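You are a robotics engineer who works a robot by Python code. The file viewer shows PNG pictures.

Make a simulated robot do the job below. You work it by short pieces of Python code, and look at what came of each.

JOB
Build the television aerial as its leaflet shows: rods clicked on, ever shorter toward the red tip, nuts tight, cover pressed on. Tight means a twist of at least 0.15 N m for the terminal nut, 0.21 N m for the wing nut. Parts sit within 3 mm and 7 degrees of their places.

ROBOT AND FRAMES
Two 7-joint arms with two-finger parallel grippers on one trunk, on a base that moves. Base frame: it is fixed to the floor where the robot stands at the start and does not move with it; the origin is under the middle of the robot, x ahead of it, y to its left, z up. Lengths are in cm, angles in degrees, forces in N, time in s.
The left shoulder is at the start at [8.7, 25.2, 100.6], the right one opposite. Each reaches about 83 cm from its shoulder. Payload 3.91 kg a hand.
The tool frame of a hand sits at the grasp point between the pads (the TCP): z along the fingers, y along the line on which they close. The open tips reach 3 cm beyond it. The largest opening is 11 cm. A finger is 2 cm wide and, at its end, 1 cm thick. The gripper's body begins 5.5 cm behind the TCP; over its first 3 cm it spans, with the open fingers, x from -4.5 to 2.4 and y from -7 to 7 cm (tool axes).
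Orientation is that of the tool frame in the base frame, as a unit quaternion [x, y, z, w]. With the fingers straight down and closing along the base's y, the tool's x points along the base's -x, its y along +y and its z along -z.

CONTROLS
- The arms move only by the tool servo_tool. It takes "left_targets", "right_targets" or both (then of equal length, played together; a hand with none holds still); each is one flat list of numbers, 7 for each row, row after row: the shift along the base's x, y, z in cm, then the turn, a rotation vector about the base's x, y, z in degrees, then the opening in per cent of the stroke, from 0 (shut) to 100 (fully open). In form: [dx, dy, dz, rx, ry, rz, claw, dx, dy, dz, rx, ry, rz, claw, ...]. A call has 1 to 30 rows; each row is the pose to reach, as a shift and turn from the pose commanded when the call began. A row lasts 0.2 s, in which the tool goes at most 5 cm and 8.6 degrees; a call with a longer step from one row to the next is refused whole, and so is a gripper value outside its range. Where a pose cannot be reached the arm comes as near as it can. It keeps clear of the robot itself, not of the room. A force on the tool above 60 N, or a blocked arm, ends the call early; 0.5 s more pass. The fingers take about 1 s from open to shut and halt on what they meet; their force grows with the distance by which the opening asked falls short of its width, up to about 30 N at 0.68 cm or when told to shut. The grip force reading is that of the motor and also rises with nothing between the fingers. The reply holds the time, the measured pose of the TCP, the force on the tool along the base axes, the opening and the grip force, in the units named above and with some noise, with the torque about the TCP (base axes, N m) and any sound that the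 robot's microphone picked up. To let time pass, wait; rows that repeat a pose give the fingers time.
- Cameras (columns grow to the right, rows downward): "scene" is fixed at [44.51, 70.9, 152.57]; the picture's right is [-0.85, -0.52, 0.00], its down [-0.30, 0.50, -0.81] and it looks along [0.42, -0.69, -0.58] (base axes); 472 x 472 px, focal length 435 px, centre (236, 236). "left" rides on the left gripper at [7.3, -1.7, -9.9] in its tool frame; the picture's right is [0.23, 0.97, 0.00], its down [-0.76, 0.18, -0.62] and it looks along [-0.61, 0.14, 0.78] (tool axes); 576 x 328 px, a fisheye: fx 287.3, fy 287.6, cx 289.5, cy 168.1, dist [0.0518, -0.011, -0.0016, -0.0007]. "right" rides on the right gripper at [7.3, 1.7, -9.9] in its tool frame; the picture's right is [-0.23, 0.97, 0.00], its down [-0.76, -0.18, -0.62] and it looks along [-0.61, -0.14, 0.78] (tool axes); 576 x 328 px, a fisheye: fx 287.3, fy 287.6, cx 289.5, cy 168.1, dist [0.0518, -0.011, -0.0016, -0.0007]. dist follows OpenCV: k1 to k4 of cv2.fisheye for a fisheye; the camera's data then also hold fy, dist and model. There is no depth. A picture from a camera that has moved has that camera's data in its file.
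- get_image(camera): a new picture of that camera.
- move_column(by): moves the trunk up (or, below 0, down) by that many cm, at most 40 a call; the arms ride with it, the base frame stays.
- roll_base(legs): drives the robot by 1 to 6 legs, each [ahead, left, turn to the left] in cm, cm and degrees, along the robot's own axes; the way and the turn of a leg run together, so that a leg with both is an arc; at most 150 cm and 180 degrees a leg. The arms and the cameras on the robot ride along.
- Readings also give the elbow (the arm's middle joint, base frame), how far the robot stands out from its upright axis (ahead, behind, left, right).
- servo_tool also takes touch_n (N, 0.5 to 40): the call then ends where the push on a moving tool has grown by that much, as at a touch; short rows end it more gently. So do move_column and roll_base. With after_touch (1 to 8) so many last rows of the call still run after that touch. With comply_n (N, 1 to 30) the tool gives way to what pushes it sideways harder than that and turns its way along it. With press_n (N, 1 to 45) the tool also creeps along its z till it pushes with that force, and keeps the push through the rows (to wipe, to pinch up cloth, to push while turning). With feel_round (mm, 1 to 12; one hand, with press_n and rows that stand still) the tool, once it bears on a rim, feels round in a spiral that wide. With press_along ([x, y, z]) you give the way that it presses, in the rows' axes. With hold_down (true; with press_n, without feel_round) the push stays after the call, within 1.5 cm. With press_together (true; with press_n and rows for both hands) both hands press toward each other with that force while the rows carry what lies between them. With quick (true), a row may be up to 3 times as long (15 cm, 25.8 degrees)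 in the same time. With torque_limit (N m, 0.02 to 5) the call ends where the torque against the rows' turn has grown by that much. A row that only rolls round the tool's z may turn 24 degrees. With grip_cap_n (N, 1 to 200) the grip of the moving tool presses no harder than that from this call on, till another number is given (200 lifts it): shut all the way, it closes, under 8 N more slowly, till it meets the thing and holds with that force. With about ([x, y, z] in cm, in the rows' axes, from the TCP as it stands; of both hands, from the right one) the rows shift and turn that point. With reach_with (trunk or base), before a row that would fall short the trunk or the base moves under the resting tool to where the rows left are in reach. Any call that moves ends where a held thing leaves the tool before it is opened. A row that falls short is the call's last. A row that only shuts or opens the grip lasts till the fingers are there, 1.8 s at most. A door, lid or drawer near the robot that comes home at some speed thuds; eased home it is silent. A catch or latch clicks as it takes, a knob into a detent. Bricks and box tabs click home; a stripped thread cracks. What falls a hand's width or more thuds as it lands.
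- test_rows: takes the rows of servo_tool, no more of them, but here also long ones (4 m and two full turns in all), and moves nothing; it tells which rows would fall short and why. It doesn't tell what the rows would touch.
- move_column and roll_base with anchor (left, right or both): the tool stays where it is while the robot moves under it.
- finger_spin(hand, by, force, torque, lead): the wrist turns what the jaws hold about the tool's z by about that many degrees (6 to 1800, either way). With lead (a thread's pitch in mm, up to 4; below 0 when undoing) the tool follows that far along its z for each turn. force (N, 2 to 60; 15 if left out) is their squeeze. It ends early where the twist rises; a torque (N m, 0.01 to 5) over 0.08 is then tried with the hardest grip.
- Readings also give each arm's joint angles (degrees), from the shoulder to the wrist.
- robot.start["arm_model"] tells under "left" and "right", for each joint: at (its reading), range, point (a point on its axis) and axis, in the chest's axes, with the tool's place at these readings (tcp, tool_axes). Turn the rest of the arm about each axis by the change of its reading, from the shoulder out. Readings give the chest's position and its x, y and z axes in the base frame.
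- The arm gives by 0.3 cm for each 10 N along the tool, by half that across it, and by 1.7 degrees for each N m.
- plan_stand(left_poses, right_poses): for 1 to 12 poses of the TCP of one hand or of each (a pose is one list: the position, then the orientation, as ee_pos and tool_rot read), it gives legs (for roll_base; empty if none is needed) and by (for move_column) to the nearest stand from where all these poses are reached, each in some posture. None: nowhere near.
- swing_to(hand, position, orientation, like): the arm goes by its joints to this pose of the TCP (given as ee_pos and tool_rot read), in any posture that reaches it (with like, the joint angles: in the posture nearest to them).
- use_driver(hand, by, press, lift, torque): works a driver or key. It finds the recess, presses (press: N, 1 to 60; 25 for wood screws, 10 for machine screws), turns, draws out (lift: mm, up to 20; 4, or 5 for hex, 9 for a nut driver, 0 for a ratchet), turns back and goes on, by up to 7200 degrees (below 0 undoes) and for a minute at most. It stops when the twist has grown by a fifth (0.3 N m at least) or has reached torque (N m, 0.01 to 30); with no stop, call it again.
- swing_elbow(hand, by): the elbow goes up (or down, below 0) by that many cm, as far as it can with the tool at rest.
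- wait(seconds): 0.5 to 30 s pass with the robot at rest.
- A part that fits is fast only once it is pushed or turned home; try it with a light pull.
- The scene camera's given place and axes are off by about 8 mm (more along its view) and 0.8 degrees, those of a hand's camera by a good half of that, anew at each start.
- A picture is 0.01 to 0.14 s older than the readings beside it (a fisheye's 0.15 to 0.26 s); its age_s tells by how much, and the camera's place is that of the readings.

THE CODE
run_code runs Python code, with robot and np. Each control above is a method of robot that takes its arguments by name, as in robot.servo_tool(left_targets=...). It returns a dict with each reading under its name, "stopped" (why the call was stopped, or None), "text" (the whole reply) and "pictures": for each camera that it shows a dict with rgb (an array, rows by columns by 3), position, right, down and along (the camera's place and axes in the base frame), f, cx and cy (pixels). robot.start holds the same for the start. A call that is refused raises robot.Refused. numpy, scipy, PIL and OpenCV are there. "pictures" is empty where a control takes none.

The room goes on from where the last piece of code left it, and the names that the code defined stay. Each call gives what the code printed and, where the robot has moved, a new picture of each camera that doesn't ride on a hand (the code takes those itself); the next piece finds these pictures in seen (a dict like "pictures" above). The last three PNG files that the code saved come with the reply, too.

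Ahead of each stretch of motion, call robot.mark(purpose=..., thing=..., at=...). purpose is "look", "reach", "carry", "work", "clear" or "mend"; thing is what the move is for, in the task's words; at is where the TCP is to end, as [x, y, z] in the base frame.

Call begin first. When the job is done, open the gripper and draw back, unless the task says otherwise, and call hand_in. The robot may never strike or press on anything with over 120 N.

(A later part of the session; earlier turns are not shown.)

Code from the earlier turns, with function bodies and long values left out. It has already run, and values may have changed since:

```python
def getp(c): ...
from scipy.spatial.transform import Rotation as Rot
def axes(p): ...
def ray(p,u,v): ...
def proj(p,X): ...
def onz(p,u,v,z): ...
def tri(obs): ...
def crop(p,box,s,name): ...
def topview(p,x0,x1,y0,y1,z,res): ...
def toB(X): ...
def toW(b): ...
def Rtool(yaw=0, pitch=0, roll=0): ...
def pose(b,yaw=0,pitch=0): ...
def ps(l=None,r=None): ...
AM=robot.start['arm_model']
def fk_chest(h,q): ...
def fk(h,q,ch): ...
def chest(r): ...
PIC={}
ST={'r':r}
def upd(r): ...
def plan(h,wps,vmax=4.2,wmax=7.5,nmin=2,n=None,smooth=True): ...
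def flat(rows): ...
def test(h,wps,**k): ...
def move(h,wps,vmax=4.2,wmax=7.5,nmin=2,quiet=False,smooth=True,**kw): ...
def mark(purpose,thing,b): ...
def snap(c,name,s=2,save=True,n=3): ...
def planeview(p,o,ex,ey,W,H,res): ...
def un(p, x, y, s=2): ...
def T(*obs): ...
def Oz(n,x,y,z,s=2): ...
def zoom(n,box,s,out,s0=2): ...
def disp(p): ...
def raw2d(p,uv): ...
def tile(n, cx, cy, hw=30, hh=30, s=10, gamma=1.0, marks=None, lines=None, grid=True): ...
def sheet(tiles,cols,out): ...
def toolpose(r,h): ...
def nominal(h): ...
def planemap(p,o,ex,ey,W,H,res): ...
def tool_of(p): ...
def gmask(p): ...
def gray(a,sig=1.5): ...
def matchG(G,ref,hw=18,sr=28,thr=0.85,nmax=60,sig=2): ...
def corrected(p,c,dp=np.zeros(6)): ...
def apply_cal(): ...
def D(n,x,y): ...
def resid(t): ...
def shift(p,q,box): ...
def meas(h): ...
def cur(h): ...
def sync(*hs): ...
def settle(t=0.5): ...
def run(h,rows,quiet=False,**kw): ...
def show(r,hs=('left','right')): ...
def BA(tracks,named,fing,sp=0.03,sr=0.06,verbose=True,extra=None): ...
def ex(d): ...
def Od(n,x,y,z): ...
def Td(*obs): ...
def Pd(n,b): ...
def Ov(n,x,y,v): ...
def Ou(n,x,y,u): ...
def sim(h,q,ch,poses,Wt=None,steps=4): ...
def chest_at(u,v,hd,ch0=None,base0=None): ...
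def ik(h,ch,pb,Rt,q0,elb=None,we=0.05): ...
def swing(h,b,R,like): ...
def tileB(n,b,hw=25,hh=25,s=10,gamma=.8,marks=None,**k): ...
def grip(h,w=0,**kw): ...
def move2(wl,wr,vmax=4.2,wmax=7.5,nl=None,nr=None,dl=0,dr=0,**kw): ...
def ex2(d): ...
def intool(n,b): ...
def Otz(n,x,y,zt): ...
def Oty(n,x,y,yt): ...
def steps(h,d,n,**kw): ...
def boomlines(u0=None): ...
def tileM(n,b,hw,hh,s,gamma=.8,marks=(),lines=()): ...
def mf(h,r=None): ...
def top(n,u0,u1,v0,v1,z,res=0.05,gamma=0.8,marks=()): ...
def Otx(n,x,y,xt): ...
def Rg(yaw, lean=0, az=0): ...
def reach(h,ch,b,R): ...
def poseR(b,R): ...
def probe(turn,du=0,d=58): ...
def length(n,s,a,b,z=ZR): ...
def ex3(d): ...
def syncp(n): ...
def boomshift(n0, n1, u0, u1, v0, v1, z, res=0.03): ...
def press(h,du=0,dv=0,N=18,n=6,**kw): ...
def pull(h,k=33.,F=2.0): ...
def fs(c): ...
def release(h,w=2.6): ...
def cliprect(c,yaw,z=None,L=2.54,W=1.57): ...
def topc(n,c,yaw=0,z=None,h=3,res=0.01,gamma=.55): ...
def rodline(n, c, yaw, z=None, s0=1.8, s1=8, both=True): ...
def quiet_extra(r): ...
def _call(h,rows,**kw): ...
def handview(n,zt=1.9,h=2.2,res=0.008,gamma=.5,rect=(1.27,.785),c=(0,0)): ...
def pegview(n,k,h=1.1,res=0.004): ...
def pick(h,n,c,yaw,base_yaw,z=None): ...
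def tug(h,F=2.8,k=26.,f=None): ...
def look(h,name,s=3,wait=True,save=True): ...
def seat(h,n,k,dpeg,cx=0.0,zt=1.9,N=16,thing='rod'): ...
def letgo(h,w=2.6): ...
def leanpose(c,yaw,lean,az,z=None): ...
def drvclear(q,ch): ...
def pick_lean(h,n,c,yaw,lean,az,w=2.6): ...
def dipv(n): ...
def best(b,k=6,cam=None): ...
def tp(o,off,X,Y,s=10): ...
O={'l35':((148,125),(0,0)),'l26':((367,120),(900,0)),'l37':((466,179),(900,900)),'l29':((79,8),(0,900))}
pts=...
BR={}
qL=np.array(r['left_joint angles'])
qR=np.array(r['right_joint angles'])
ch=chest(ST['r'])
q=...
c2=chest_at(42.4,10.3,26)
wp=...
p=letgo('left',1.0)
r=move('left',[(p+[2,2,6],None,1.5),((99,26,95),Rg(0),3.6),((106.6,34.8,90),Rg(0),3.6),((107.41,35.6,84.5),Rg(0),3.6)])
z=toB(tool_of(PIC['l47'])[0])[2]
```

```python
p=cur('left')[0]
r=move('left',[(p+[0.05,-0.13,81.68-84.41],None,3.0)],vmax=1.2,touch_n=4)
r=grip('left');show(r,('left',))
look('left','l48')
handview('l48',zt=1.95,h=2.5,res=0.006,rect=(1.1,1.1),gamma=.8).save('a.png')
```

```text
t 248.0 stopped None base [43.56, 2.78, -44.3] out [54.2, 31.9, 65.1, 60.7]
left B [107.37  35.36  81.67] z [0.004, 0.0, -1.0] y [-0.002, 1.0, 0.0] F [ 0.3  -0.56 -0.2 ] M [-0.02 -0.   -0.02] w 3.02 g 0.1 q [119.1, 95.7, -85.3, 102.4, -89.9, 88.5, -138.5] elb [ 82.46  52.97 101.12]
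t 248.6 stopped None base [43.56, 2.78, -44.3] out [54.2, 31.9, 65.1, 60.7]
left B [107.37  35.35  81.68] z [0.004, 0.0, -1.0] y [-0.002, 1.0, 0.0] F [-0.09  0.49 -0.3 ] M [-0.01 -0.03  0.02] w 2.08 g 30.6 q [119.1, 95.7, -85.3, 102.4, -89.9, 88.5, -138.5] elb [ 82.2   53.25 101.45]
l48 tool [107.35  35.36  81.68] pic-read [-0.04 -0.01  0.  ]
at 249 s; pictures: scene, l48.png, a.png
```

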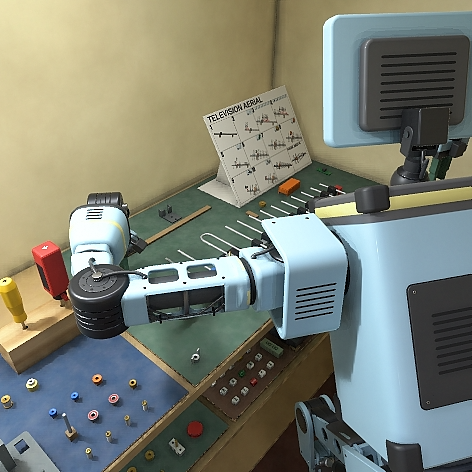

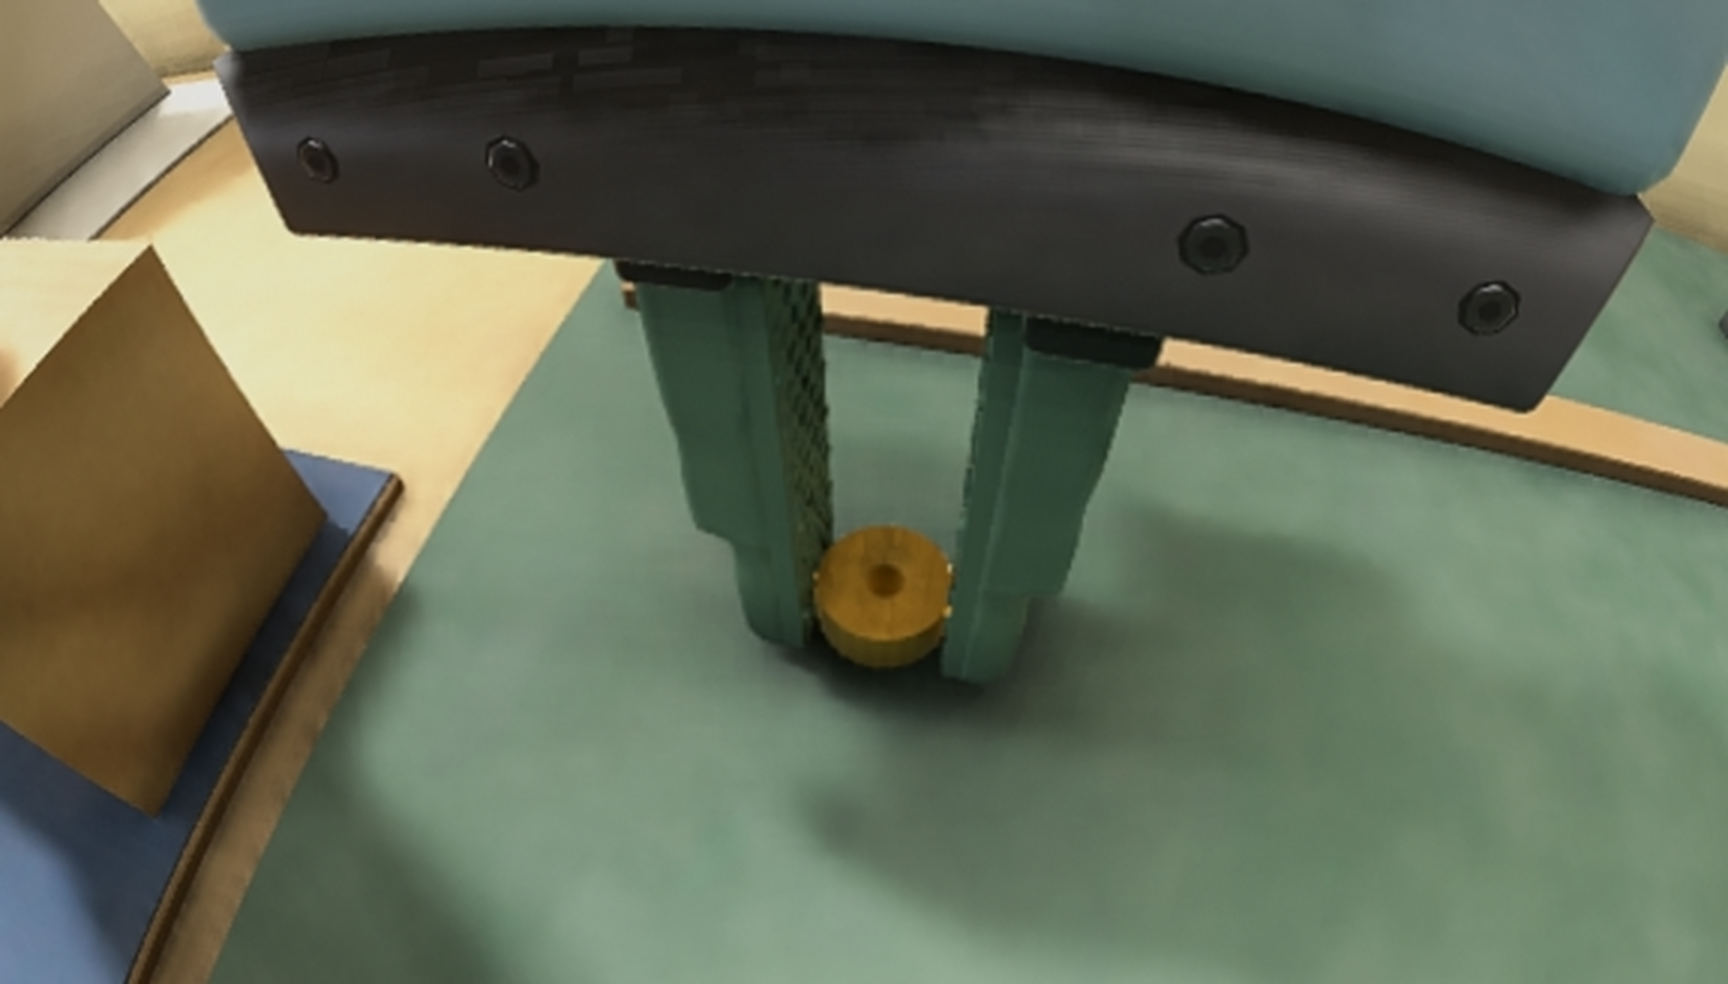

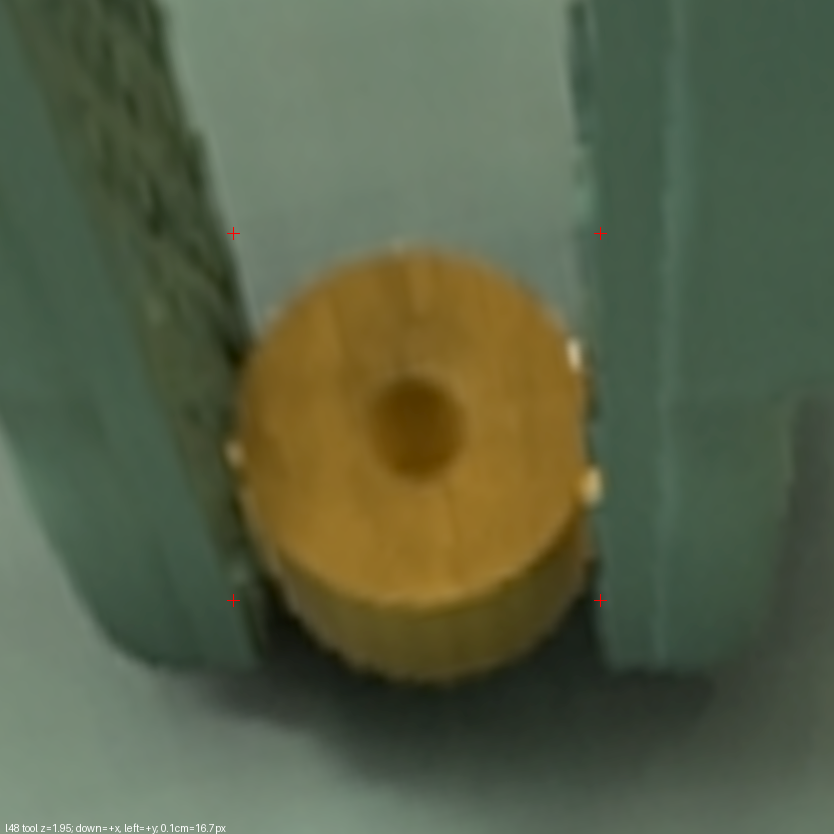

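```python
ch=chest(ST['r']);qL=np.array(ST['r']['left_joint angles'])
wp=[((106.5,35,88),Rg(0)),((99,36,93),Rg(0)),((90,38,94),Rg(0))]
s=sim('left',qL,ch,wp);print([(np.round(q),el,e) for q,el,e,w in s]);q=s[-1][0]
for hd in range(-34,27,14):
    q,el,e,w=sim('left',q,chest_at(42.4,10.3,hd),[((90,38,94),Rg(0))])[0];print(hd,np.round(q),el,e)
mark('carry','terminal nut',(90,38,94))
p=cur('left')[0]
r=move('left',[(p+[0,0,3],None,None),((104,35.5,90),None,None),((97,36.5,93.5),None,None),((90,38,94),None,None)])
r=upd(robot.roll_base(legs=[[0,0,57.5]],anchor='left'));show(r);print(quiet_extra(r));sync('left','right')
look('left','l49');look('right','r50',wait=False)
```

```text
[(array([ 124.,   96.,  -79.,  104.,  -87.,  100., -137.]), array([ 82.36,  53.48, 101.7 ]), 0.0), (array([ 129.,  104.,  -73.,  118.,  -81.,  109., -131.]), array([ 77.9 ,  56.02, 101.68]), 0.0), (array([ 132.,  118.,  -69.,  133.,  -73.,  112., -128.]), array([ 70.53,  58.49, 100.59]), 0.0)]
-34 [ 132.  117.  -69.  132.  -73.  112. -128.] [ 70.58  58.56 100.64] 0.0
-20 [ 129.   91.  -70.  127.  -75.  109. -121.] [ 72.61  61.13 102.28] 0.0
-6 [ 128.   67.  -72.  118.  -79.  108. -121.] [ 72.7   61.49 102.93] 0.0
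8 [ 129.   44.  -74.  104.  -82.  107. -125.] [ 70.67  60.19 103.69] 0.0
22 [ 130.   22.  -77.   88.  -85.  105. -134.] [ 67.33  57.23 104.69] 0.0
t 251.2 stopped None base [43.56, 2.78, -44.3] out [54.2, 31.9, 62.2, 60.7]
left B [90.04 37.89 94.18] z [0.006, 0.001, -1.0] y [-0.002, 1.0, 0.001] F [ 0.85  0.35 -0.2 ] M [-0.01 -0.02 -0.03] w 2.08 g 29.5 q [119.9, 120.0, -61.8, 132.6, -71.8, 105.4, -129.5] elb [ 68.99  58.88 104.17]
t 259.7 stopped None base [43.12, 2.7, 13.1] out [59.8, 31.9, 40.0, 60.7]
left B [89.93 38.37 94.08] z [0.002, 0.0, -1.0] y [-0.014, 1.0, 0.0] F [-0.28  0.46 -0.5 ] M [-0.01  0.02  0.03] w 2.08 g 29.9 q [124.1, 17.4, -68.0, 85.4, -92.8, 111.4, -135.3] elb [ 67.07  55.91 101.96]
right B [95.21 -1.21 97.1 ] z [-0.004, 0.005, -1.0] y [0.606, -0.796, -0.006] F [-0.35  0.24 -0.2 ] M [-0.    0.01  0.03] w 2.63 g 0.0 q [139.5, 63.6, -80.5, 116.1, -73.5, 106.7, 41.6] elb [ 87.07 -29.3  106.11]
[]
l49 tool [89.97 38.4  94.15] pic-read [0.09 0.05 0.13]
r50 tool [95.16 -1.18 97.09] pic-read [-0.07  0.07 -0.02]
at 260 s; pictures: scene, l49.png, r50.png
```

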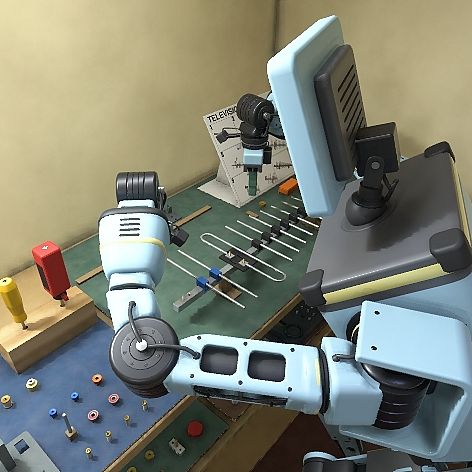

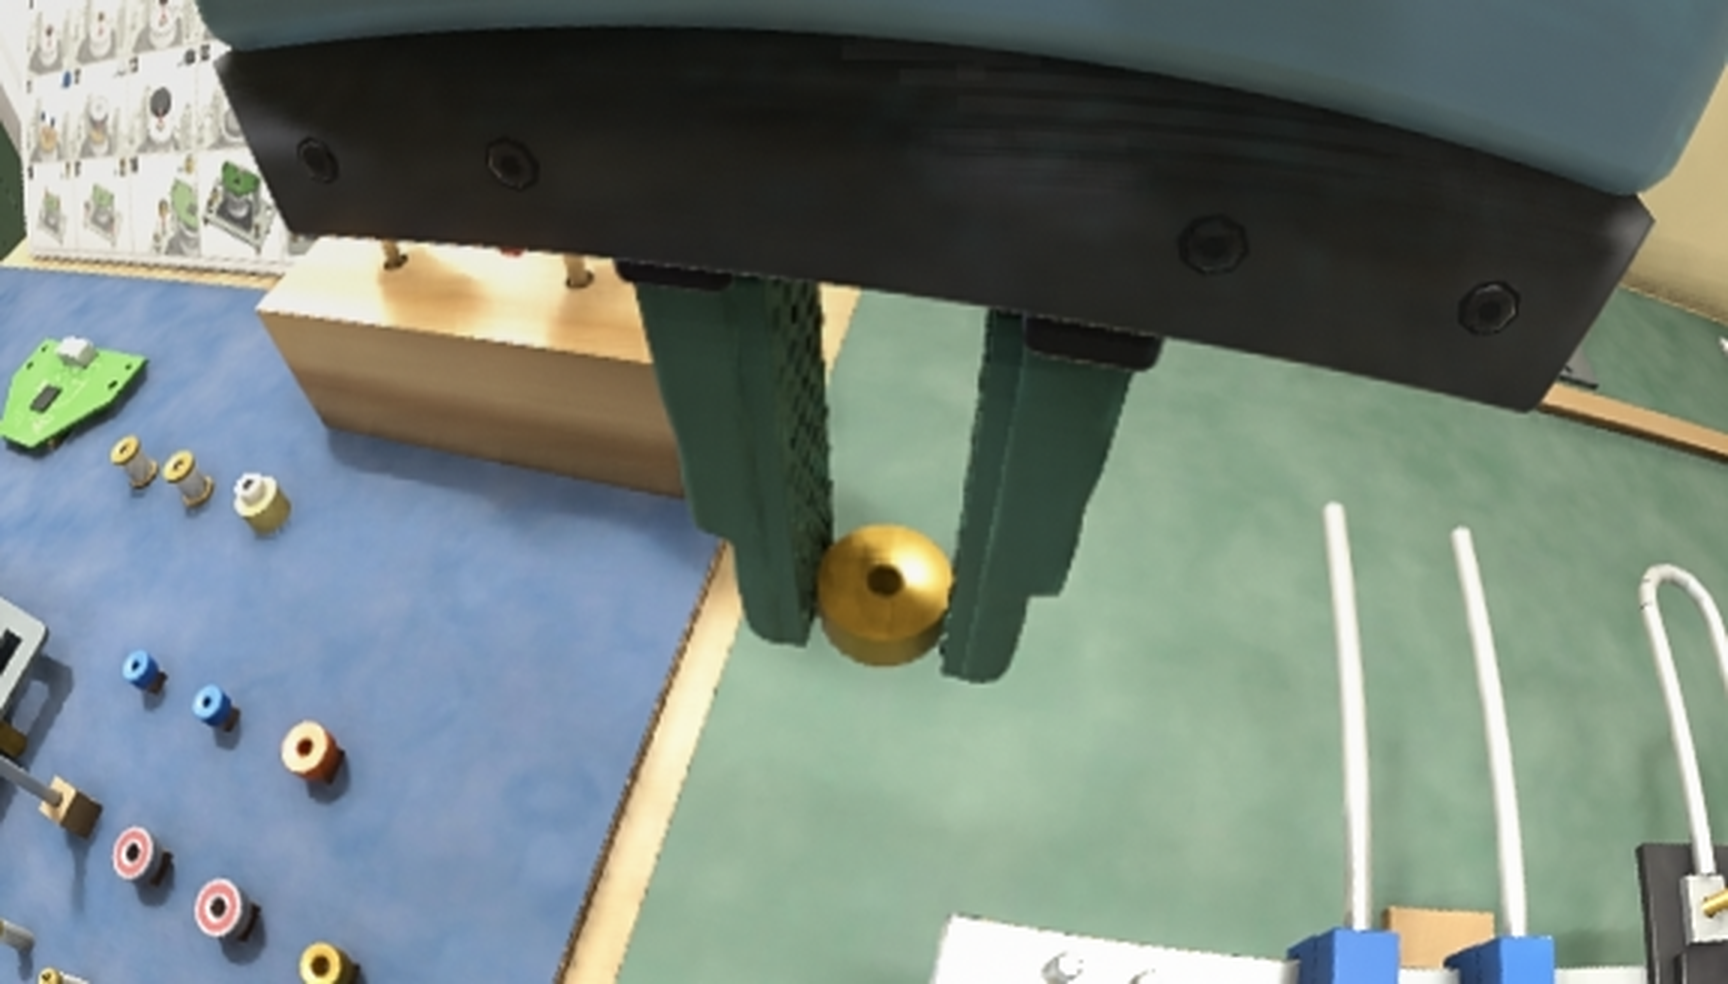

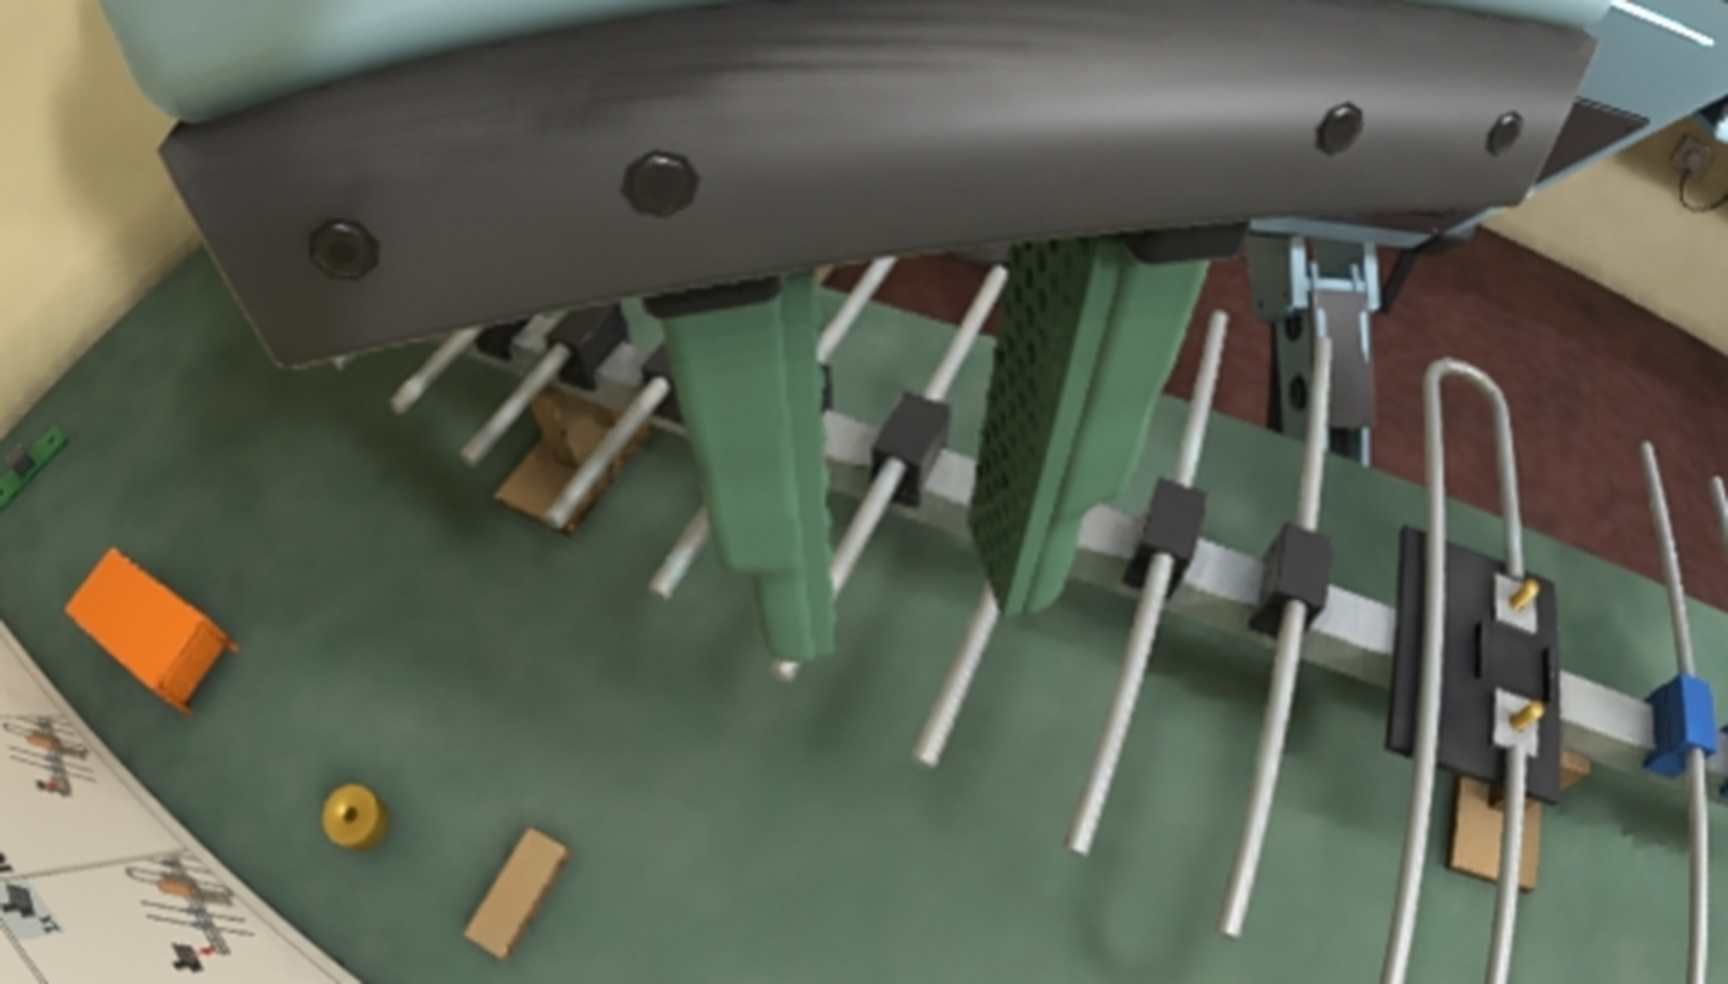

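```python
print('nut1',Oz('r50',350,815,79.7,3),'posts',Oz('r50',1516,606,85.95,3),Oz('r50',1518,722,85.95,3),'cover',[Oz('r50',x,y,81.07,3) for x,y in[(66,608),(113,549),(210,622),(157,686)]],'hole',Oz('r50',49,440,78.82,3))
sheet([top('r50',80,92,10,22,85.95,0.02,.7,marks=[(83.46,15.82),(87.83,15.82)]),top('r50',97,109,-37,-25,81.07,0.02,.8),top('r50',97,109,-37,-25,78.7,0.02,.8)],3,'a.png')
r=ST['r'];ch=chest(r);qR=np.array(r['right_joint angles'])
wp=[((98,-25,95),Rg(-115,3,-90)),((101.3,-44,91),Rg(-95,7,-90)),((101.7,-50.3,85),Rg(-95,7,-90)),((101.7,-50.5,81.9),Rg(-95,7,-90))]
for (q_,el,e,w),p in zip(sim('right',qR,ch,wp),wp): print(p[0],np.round(q_),el,e,w,'wrist',toB(fk('right',q_,ch)[2][5]))
```

```text
nut1 [103.46 -16.97  79.7 ] posts [83.56 16.02 85.95] [87.82 16.07 85.95] cover [array([104.93, -35.09,  81.07]), array([101.49, -35.15,  81.07]), array([101.08, -26.82,  81.07]), array([104.41, -27.  ,  81.07])] hole [ 99.48 -51.16  78.82]
(98, -25, 95) [138.  93. -80. 108. -86. 114. -26.] [ 74.41 -40.03 102.16] 0.0 [-40.  -30.4] wrist [ 98.   -24.01 113.97]
(101.3, -44, 91) [ 135.   98.  -83.   80. -102.  107.  -82.] [ 71.61 -41.22 101.44] 0.0 [-41.3 -40.3] wrist [101.3  -41.68 109.86]
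(101.7, -50.3, 85) [ 131.   98.  -90.   68. -100.   94.  -93.] [ 71.71 -41.18 101.19] 0.0 [-41.3 -41.2] wrist [101.7  -47.98 103.86]
(101.7, -50.5, 81.9) [129.  98. -94.  67. -97.  89. -92.] [ 71.63 -41.2  101.01] 0.0 [-41.2 -41.2] wrist [101.7  -48.18 100.76]
at 260 s; pictures: a.png
```

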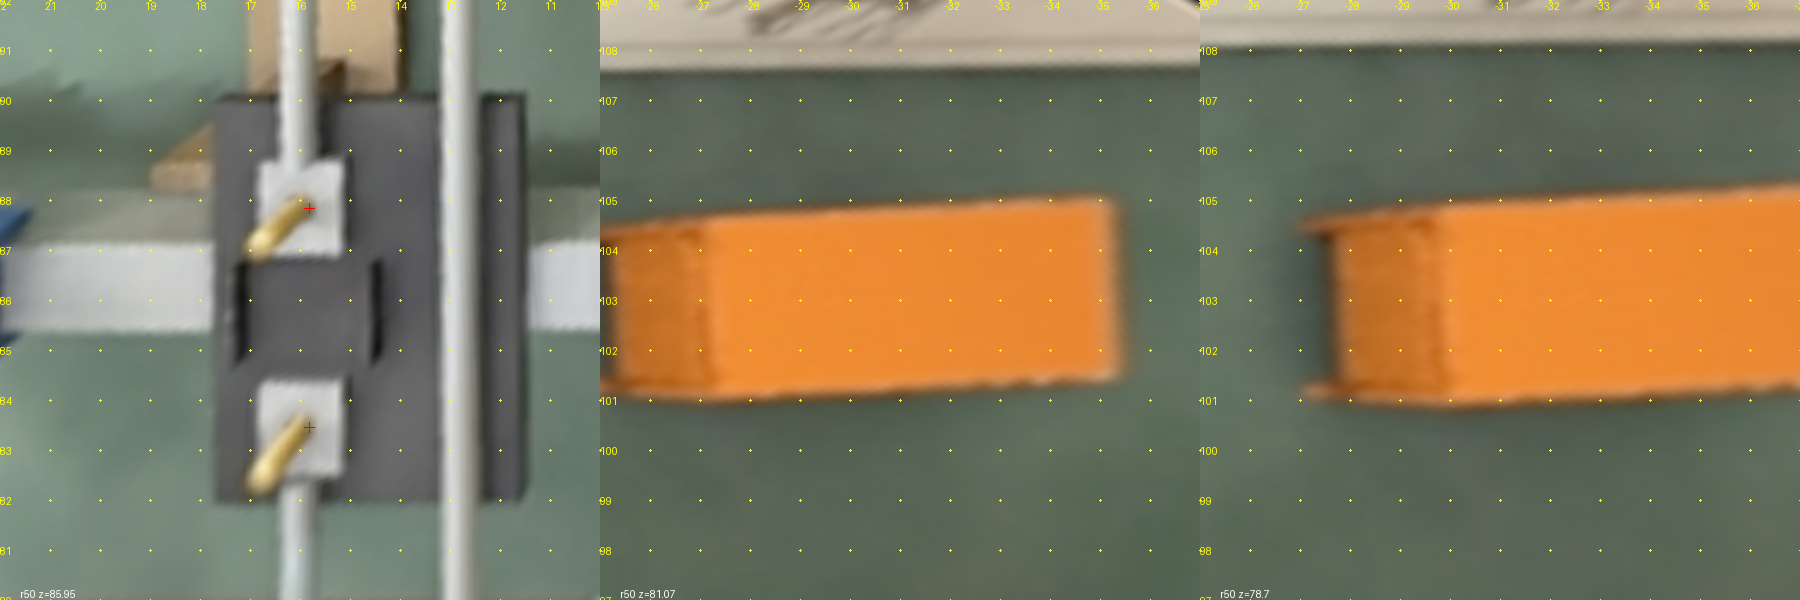

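```python
mark('reach','green board',(101.7,-50.5,82.0))
RB=Rg(-95,7,-90)
r=move('right',[((98,-25,95),Rg(-115,3,-90),None),((101.3,-44,91),RB,2.4),((101.7,-50.1,85.2),RB,2.4)],vmax=4.0)
look('right','r51')
top('r51',97.5,106,-55,-46.5,78.82,0.01,.7).save('a.png')
```

```text
t 263.9 stopped None base [43.12, 2.7, 13.1] out [59.8, 31.9, 40.0, 82.8]
right B [101.63 -50.05  85.24] z [-0.0, -0.121, -0.993] y [0.996, -0.086, 0.01] F [-0.87  0.35  0.2 ] M [-0.03 -0.02  0.02] w 2.41 g 0.1 q [129.1, 98.1, -88.7, 68.1, -99.6, 94.0, -92.4] elb [ 71.64 -41.07 101.4 ]
r51 tool [101.7  -50.12  85.26] pic-read [ 0.14 -0.02  0.08]
at 264 s; pictures: scene, r51.png, a.png
```

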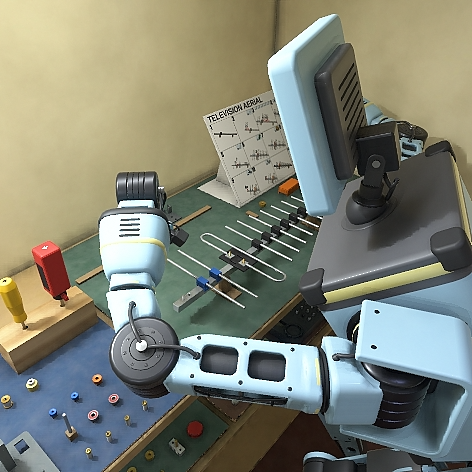

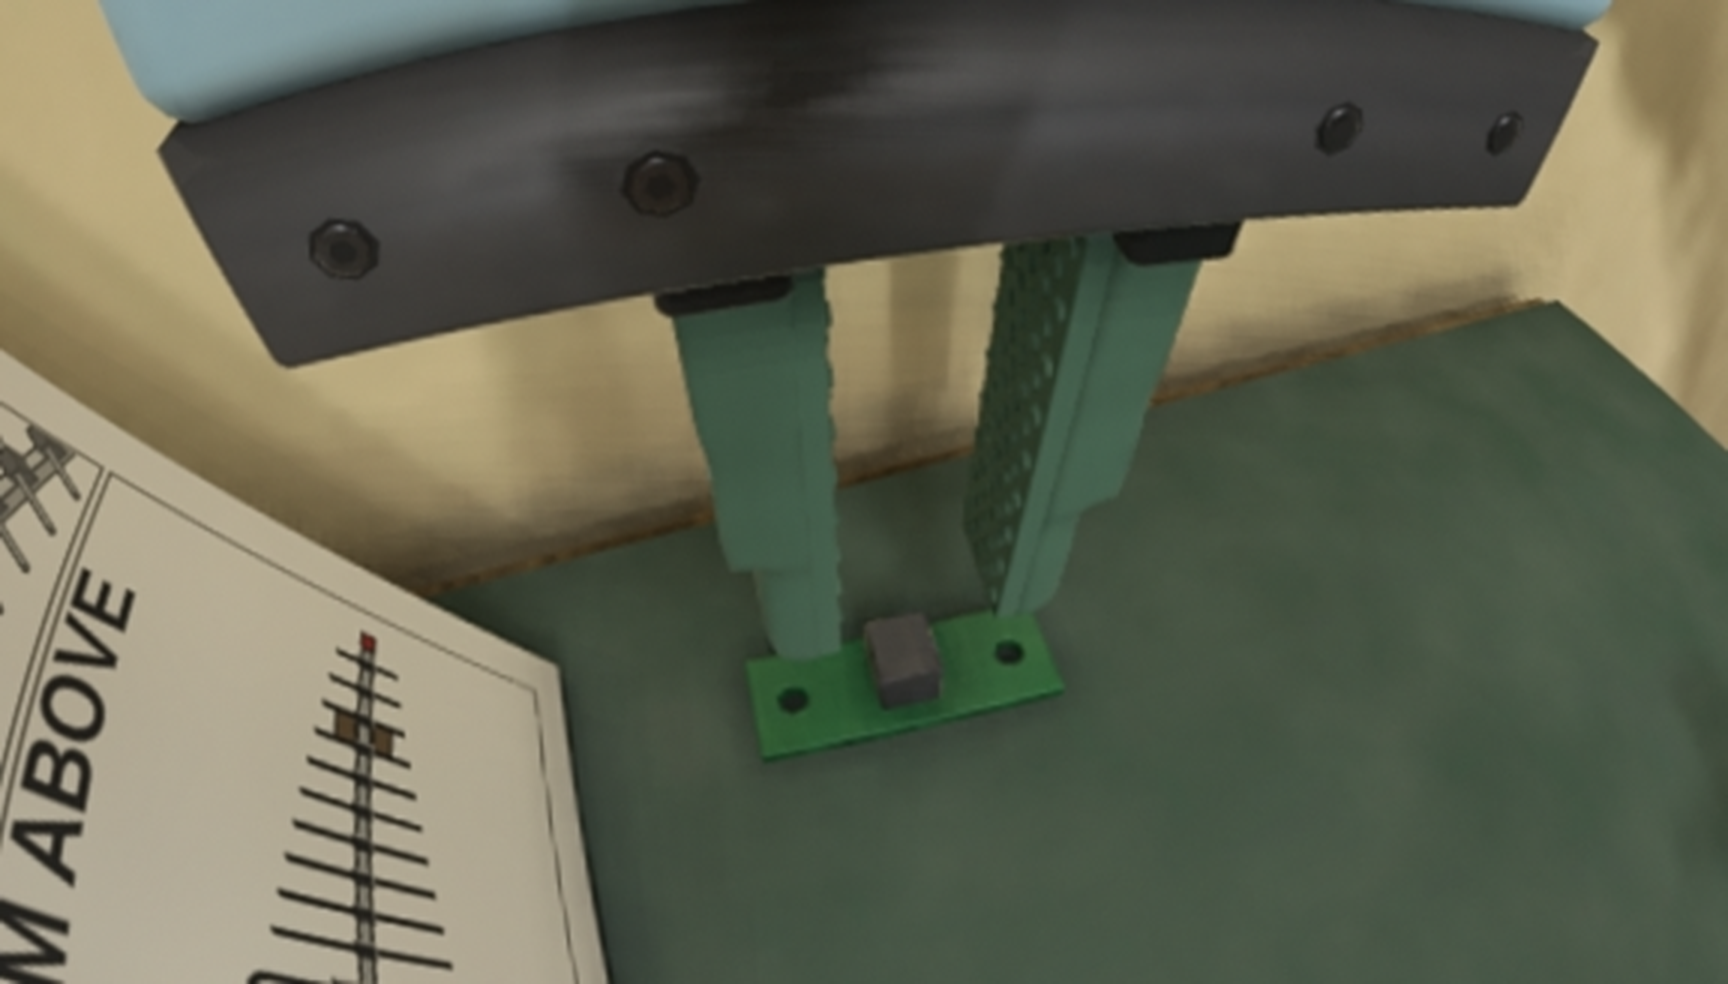

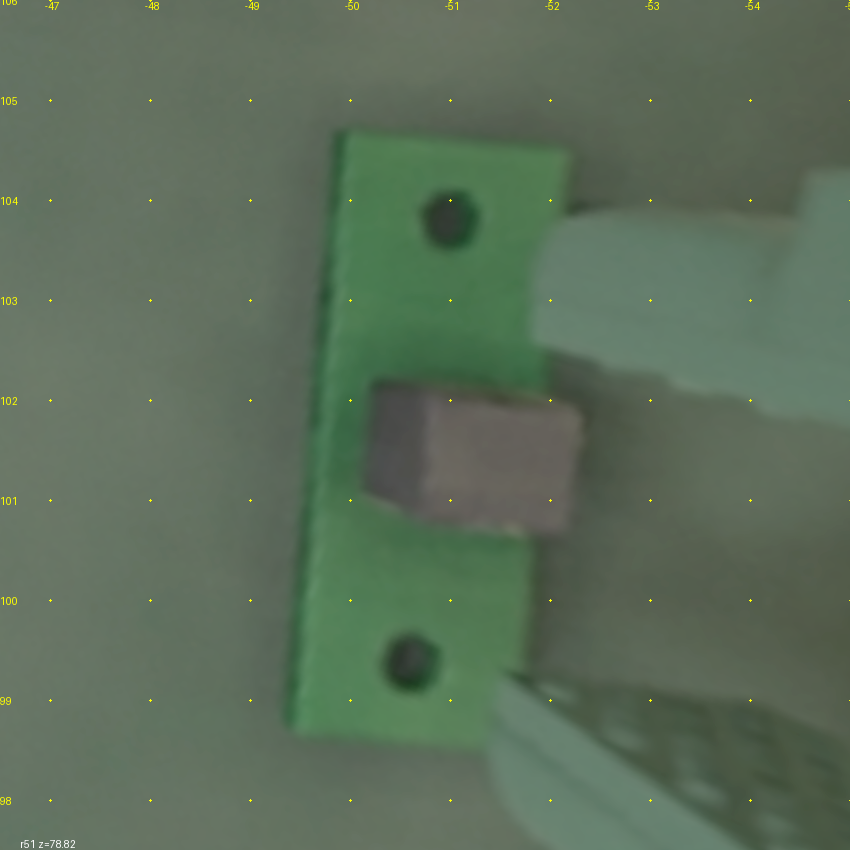

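```python
syncp('r51')
r=move('right',[((101.6,-50.42,82.08),None,2.0)],vmax=1.2,touch_n=3)
r=grip('right');show(r,('right',))
look('right','r52')
top('r52',97.5,106,-55,-46.5,78.85,0.01,.7).save('a.png')
```

```text
>> ["stopped in row 5 (right hand): the force on the tool changed by as much as was asked; the commanded pose now lies on the row's line, as far along as the tool got"]
t 266.5 stopped stopped in row 5 (right hand): the force on the tool changed by as much as was asked; the commanded pose now lies on the row's line, as far along as the tool got base [43.12, 2.7, 13.1] out [59.8, 31.9, 40.0, 83.0]
right B [101.62 -50.36  82.02] z [-0.002, -0.123, -0.992] y [0.996, -0.086, 0.009] F [-1.    1.04  1.  ] M [0.   0.04 0.01] w 2.01 g 0.4 q [126.1, 98.5, -92.3, 67.9, -96.9, 88.1, -92.0] elb [ 71.37 -41.16 101.45]
t 267.1 stopped None base [43.12, 2.7, 13.1] out [59.8, 31.9, 40.0, 83.0]
right B [101.62 -50.34  82.04] z [-0.003, -0.124, -0.992] y [0.996, -0.086, 0.008] F [ 0.71 -0.59  0.9 ] M [ 0.02  0.02 -0.01] w 1.1 g 30.4 q [126.1, 98.4, -92.3, 68.0, -96.9, 88.1, -92.0] elb [ 71.37 -41.16 101.45]
r52 tool [101.58 -50.37  82.04] pic-read [-0.09 -0.07  0.  ]
at 268 s; pictures: scene, r52.png, a.png
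```

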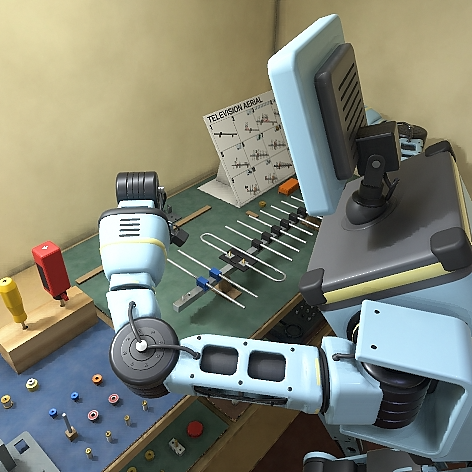

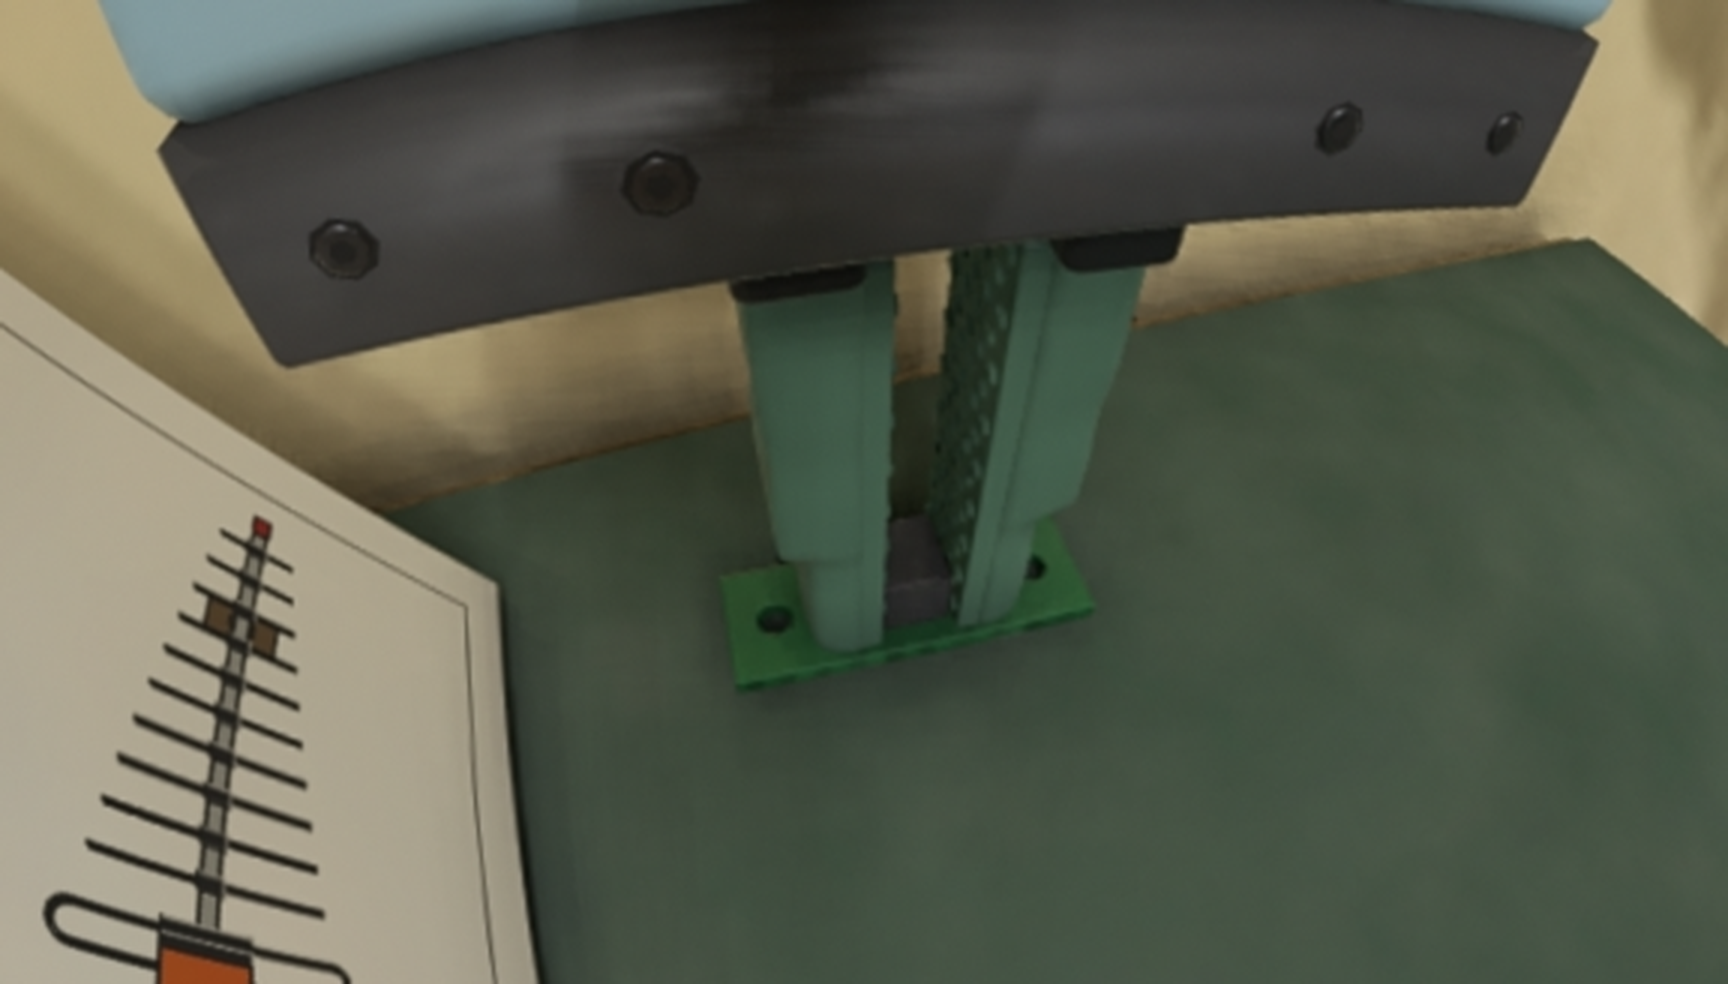

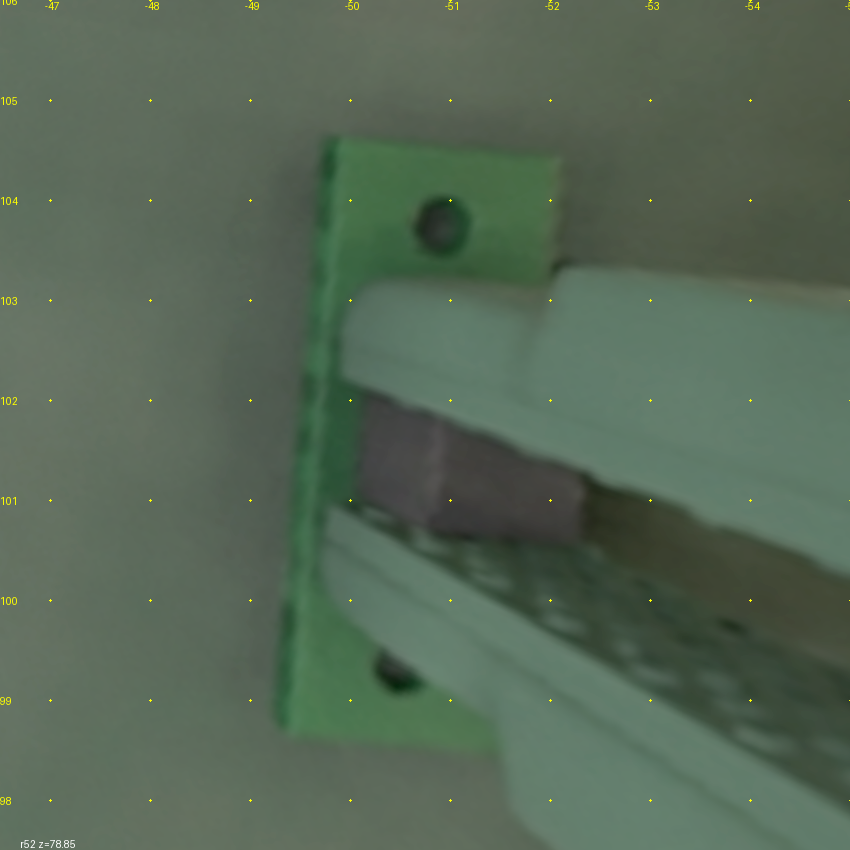

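```python
mark('carry','green board',(85.7,16.28,89.3))
p,R=cur('right');RB2=Rot.from_euler('z',5.4,degrees=True)*R
r=move('right',[(p+[0,0.3,3],None,None),((100.5,-45,91),None,None),((93,-15,95),RB2,None),((86.2,14.5,94.5),RB2,None),((85.7,16.28,91.5),RB2,None)],vmax=4.2)
look('right','r53')
def boardview(n,zb,marks=()):
    sheet([top(n,81.5,90,12.5,19.5,z,0.01,.7,marks=marks) for z in (zb,85.97)],2,'a.png')
z=toB(tool_of(PIC['r53'])[0])[2];boardview('r53',z-3.14)
```

```text
t 272.6 stopped None base [43.12, 2.7, 13.1] out [59.8, 31.9, 39.9, 45.7]
right B [85.64 16.01 91.4 ] z [0.012, -0.117, -0.993] y [1.0, 0.009, 0.011] F [0.52 0.5  0.2 ] M [0.03 0.02 0.01] w 1.1 g 30.4 q [138.3, 30.9, -89.3, 116.4, -74.7, 98.4, 18.8] elb [ 92.84 -11.68 108.52]
r53 tool [85.7  16.09 91.44] pic-read [0.09 0.11 0.02]
at 273 s; pictures: scene, r53.png, a.png
```

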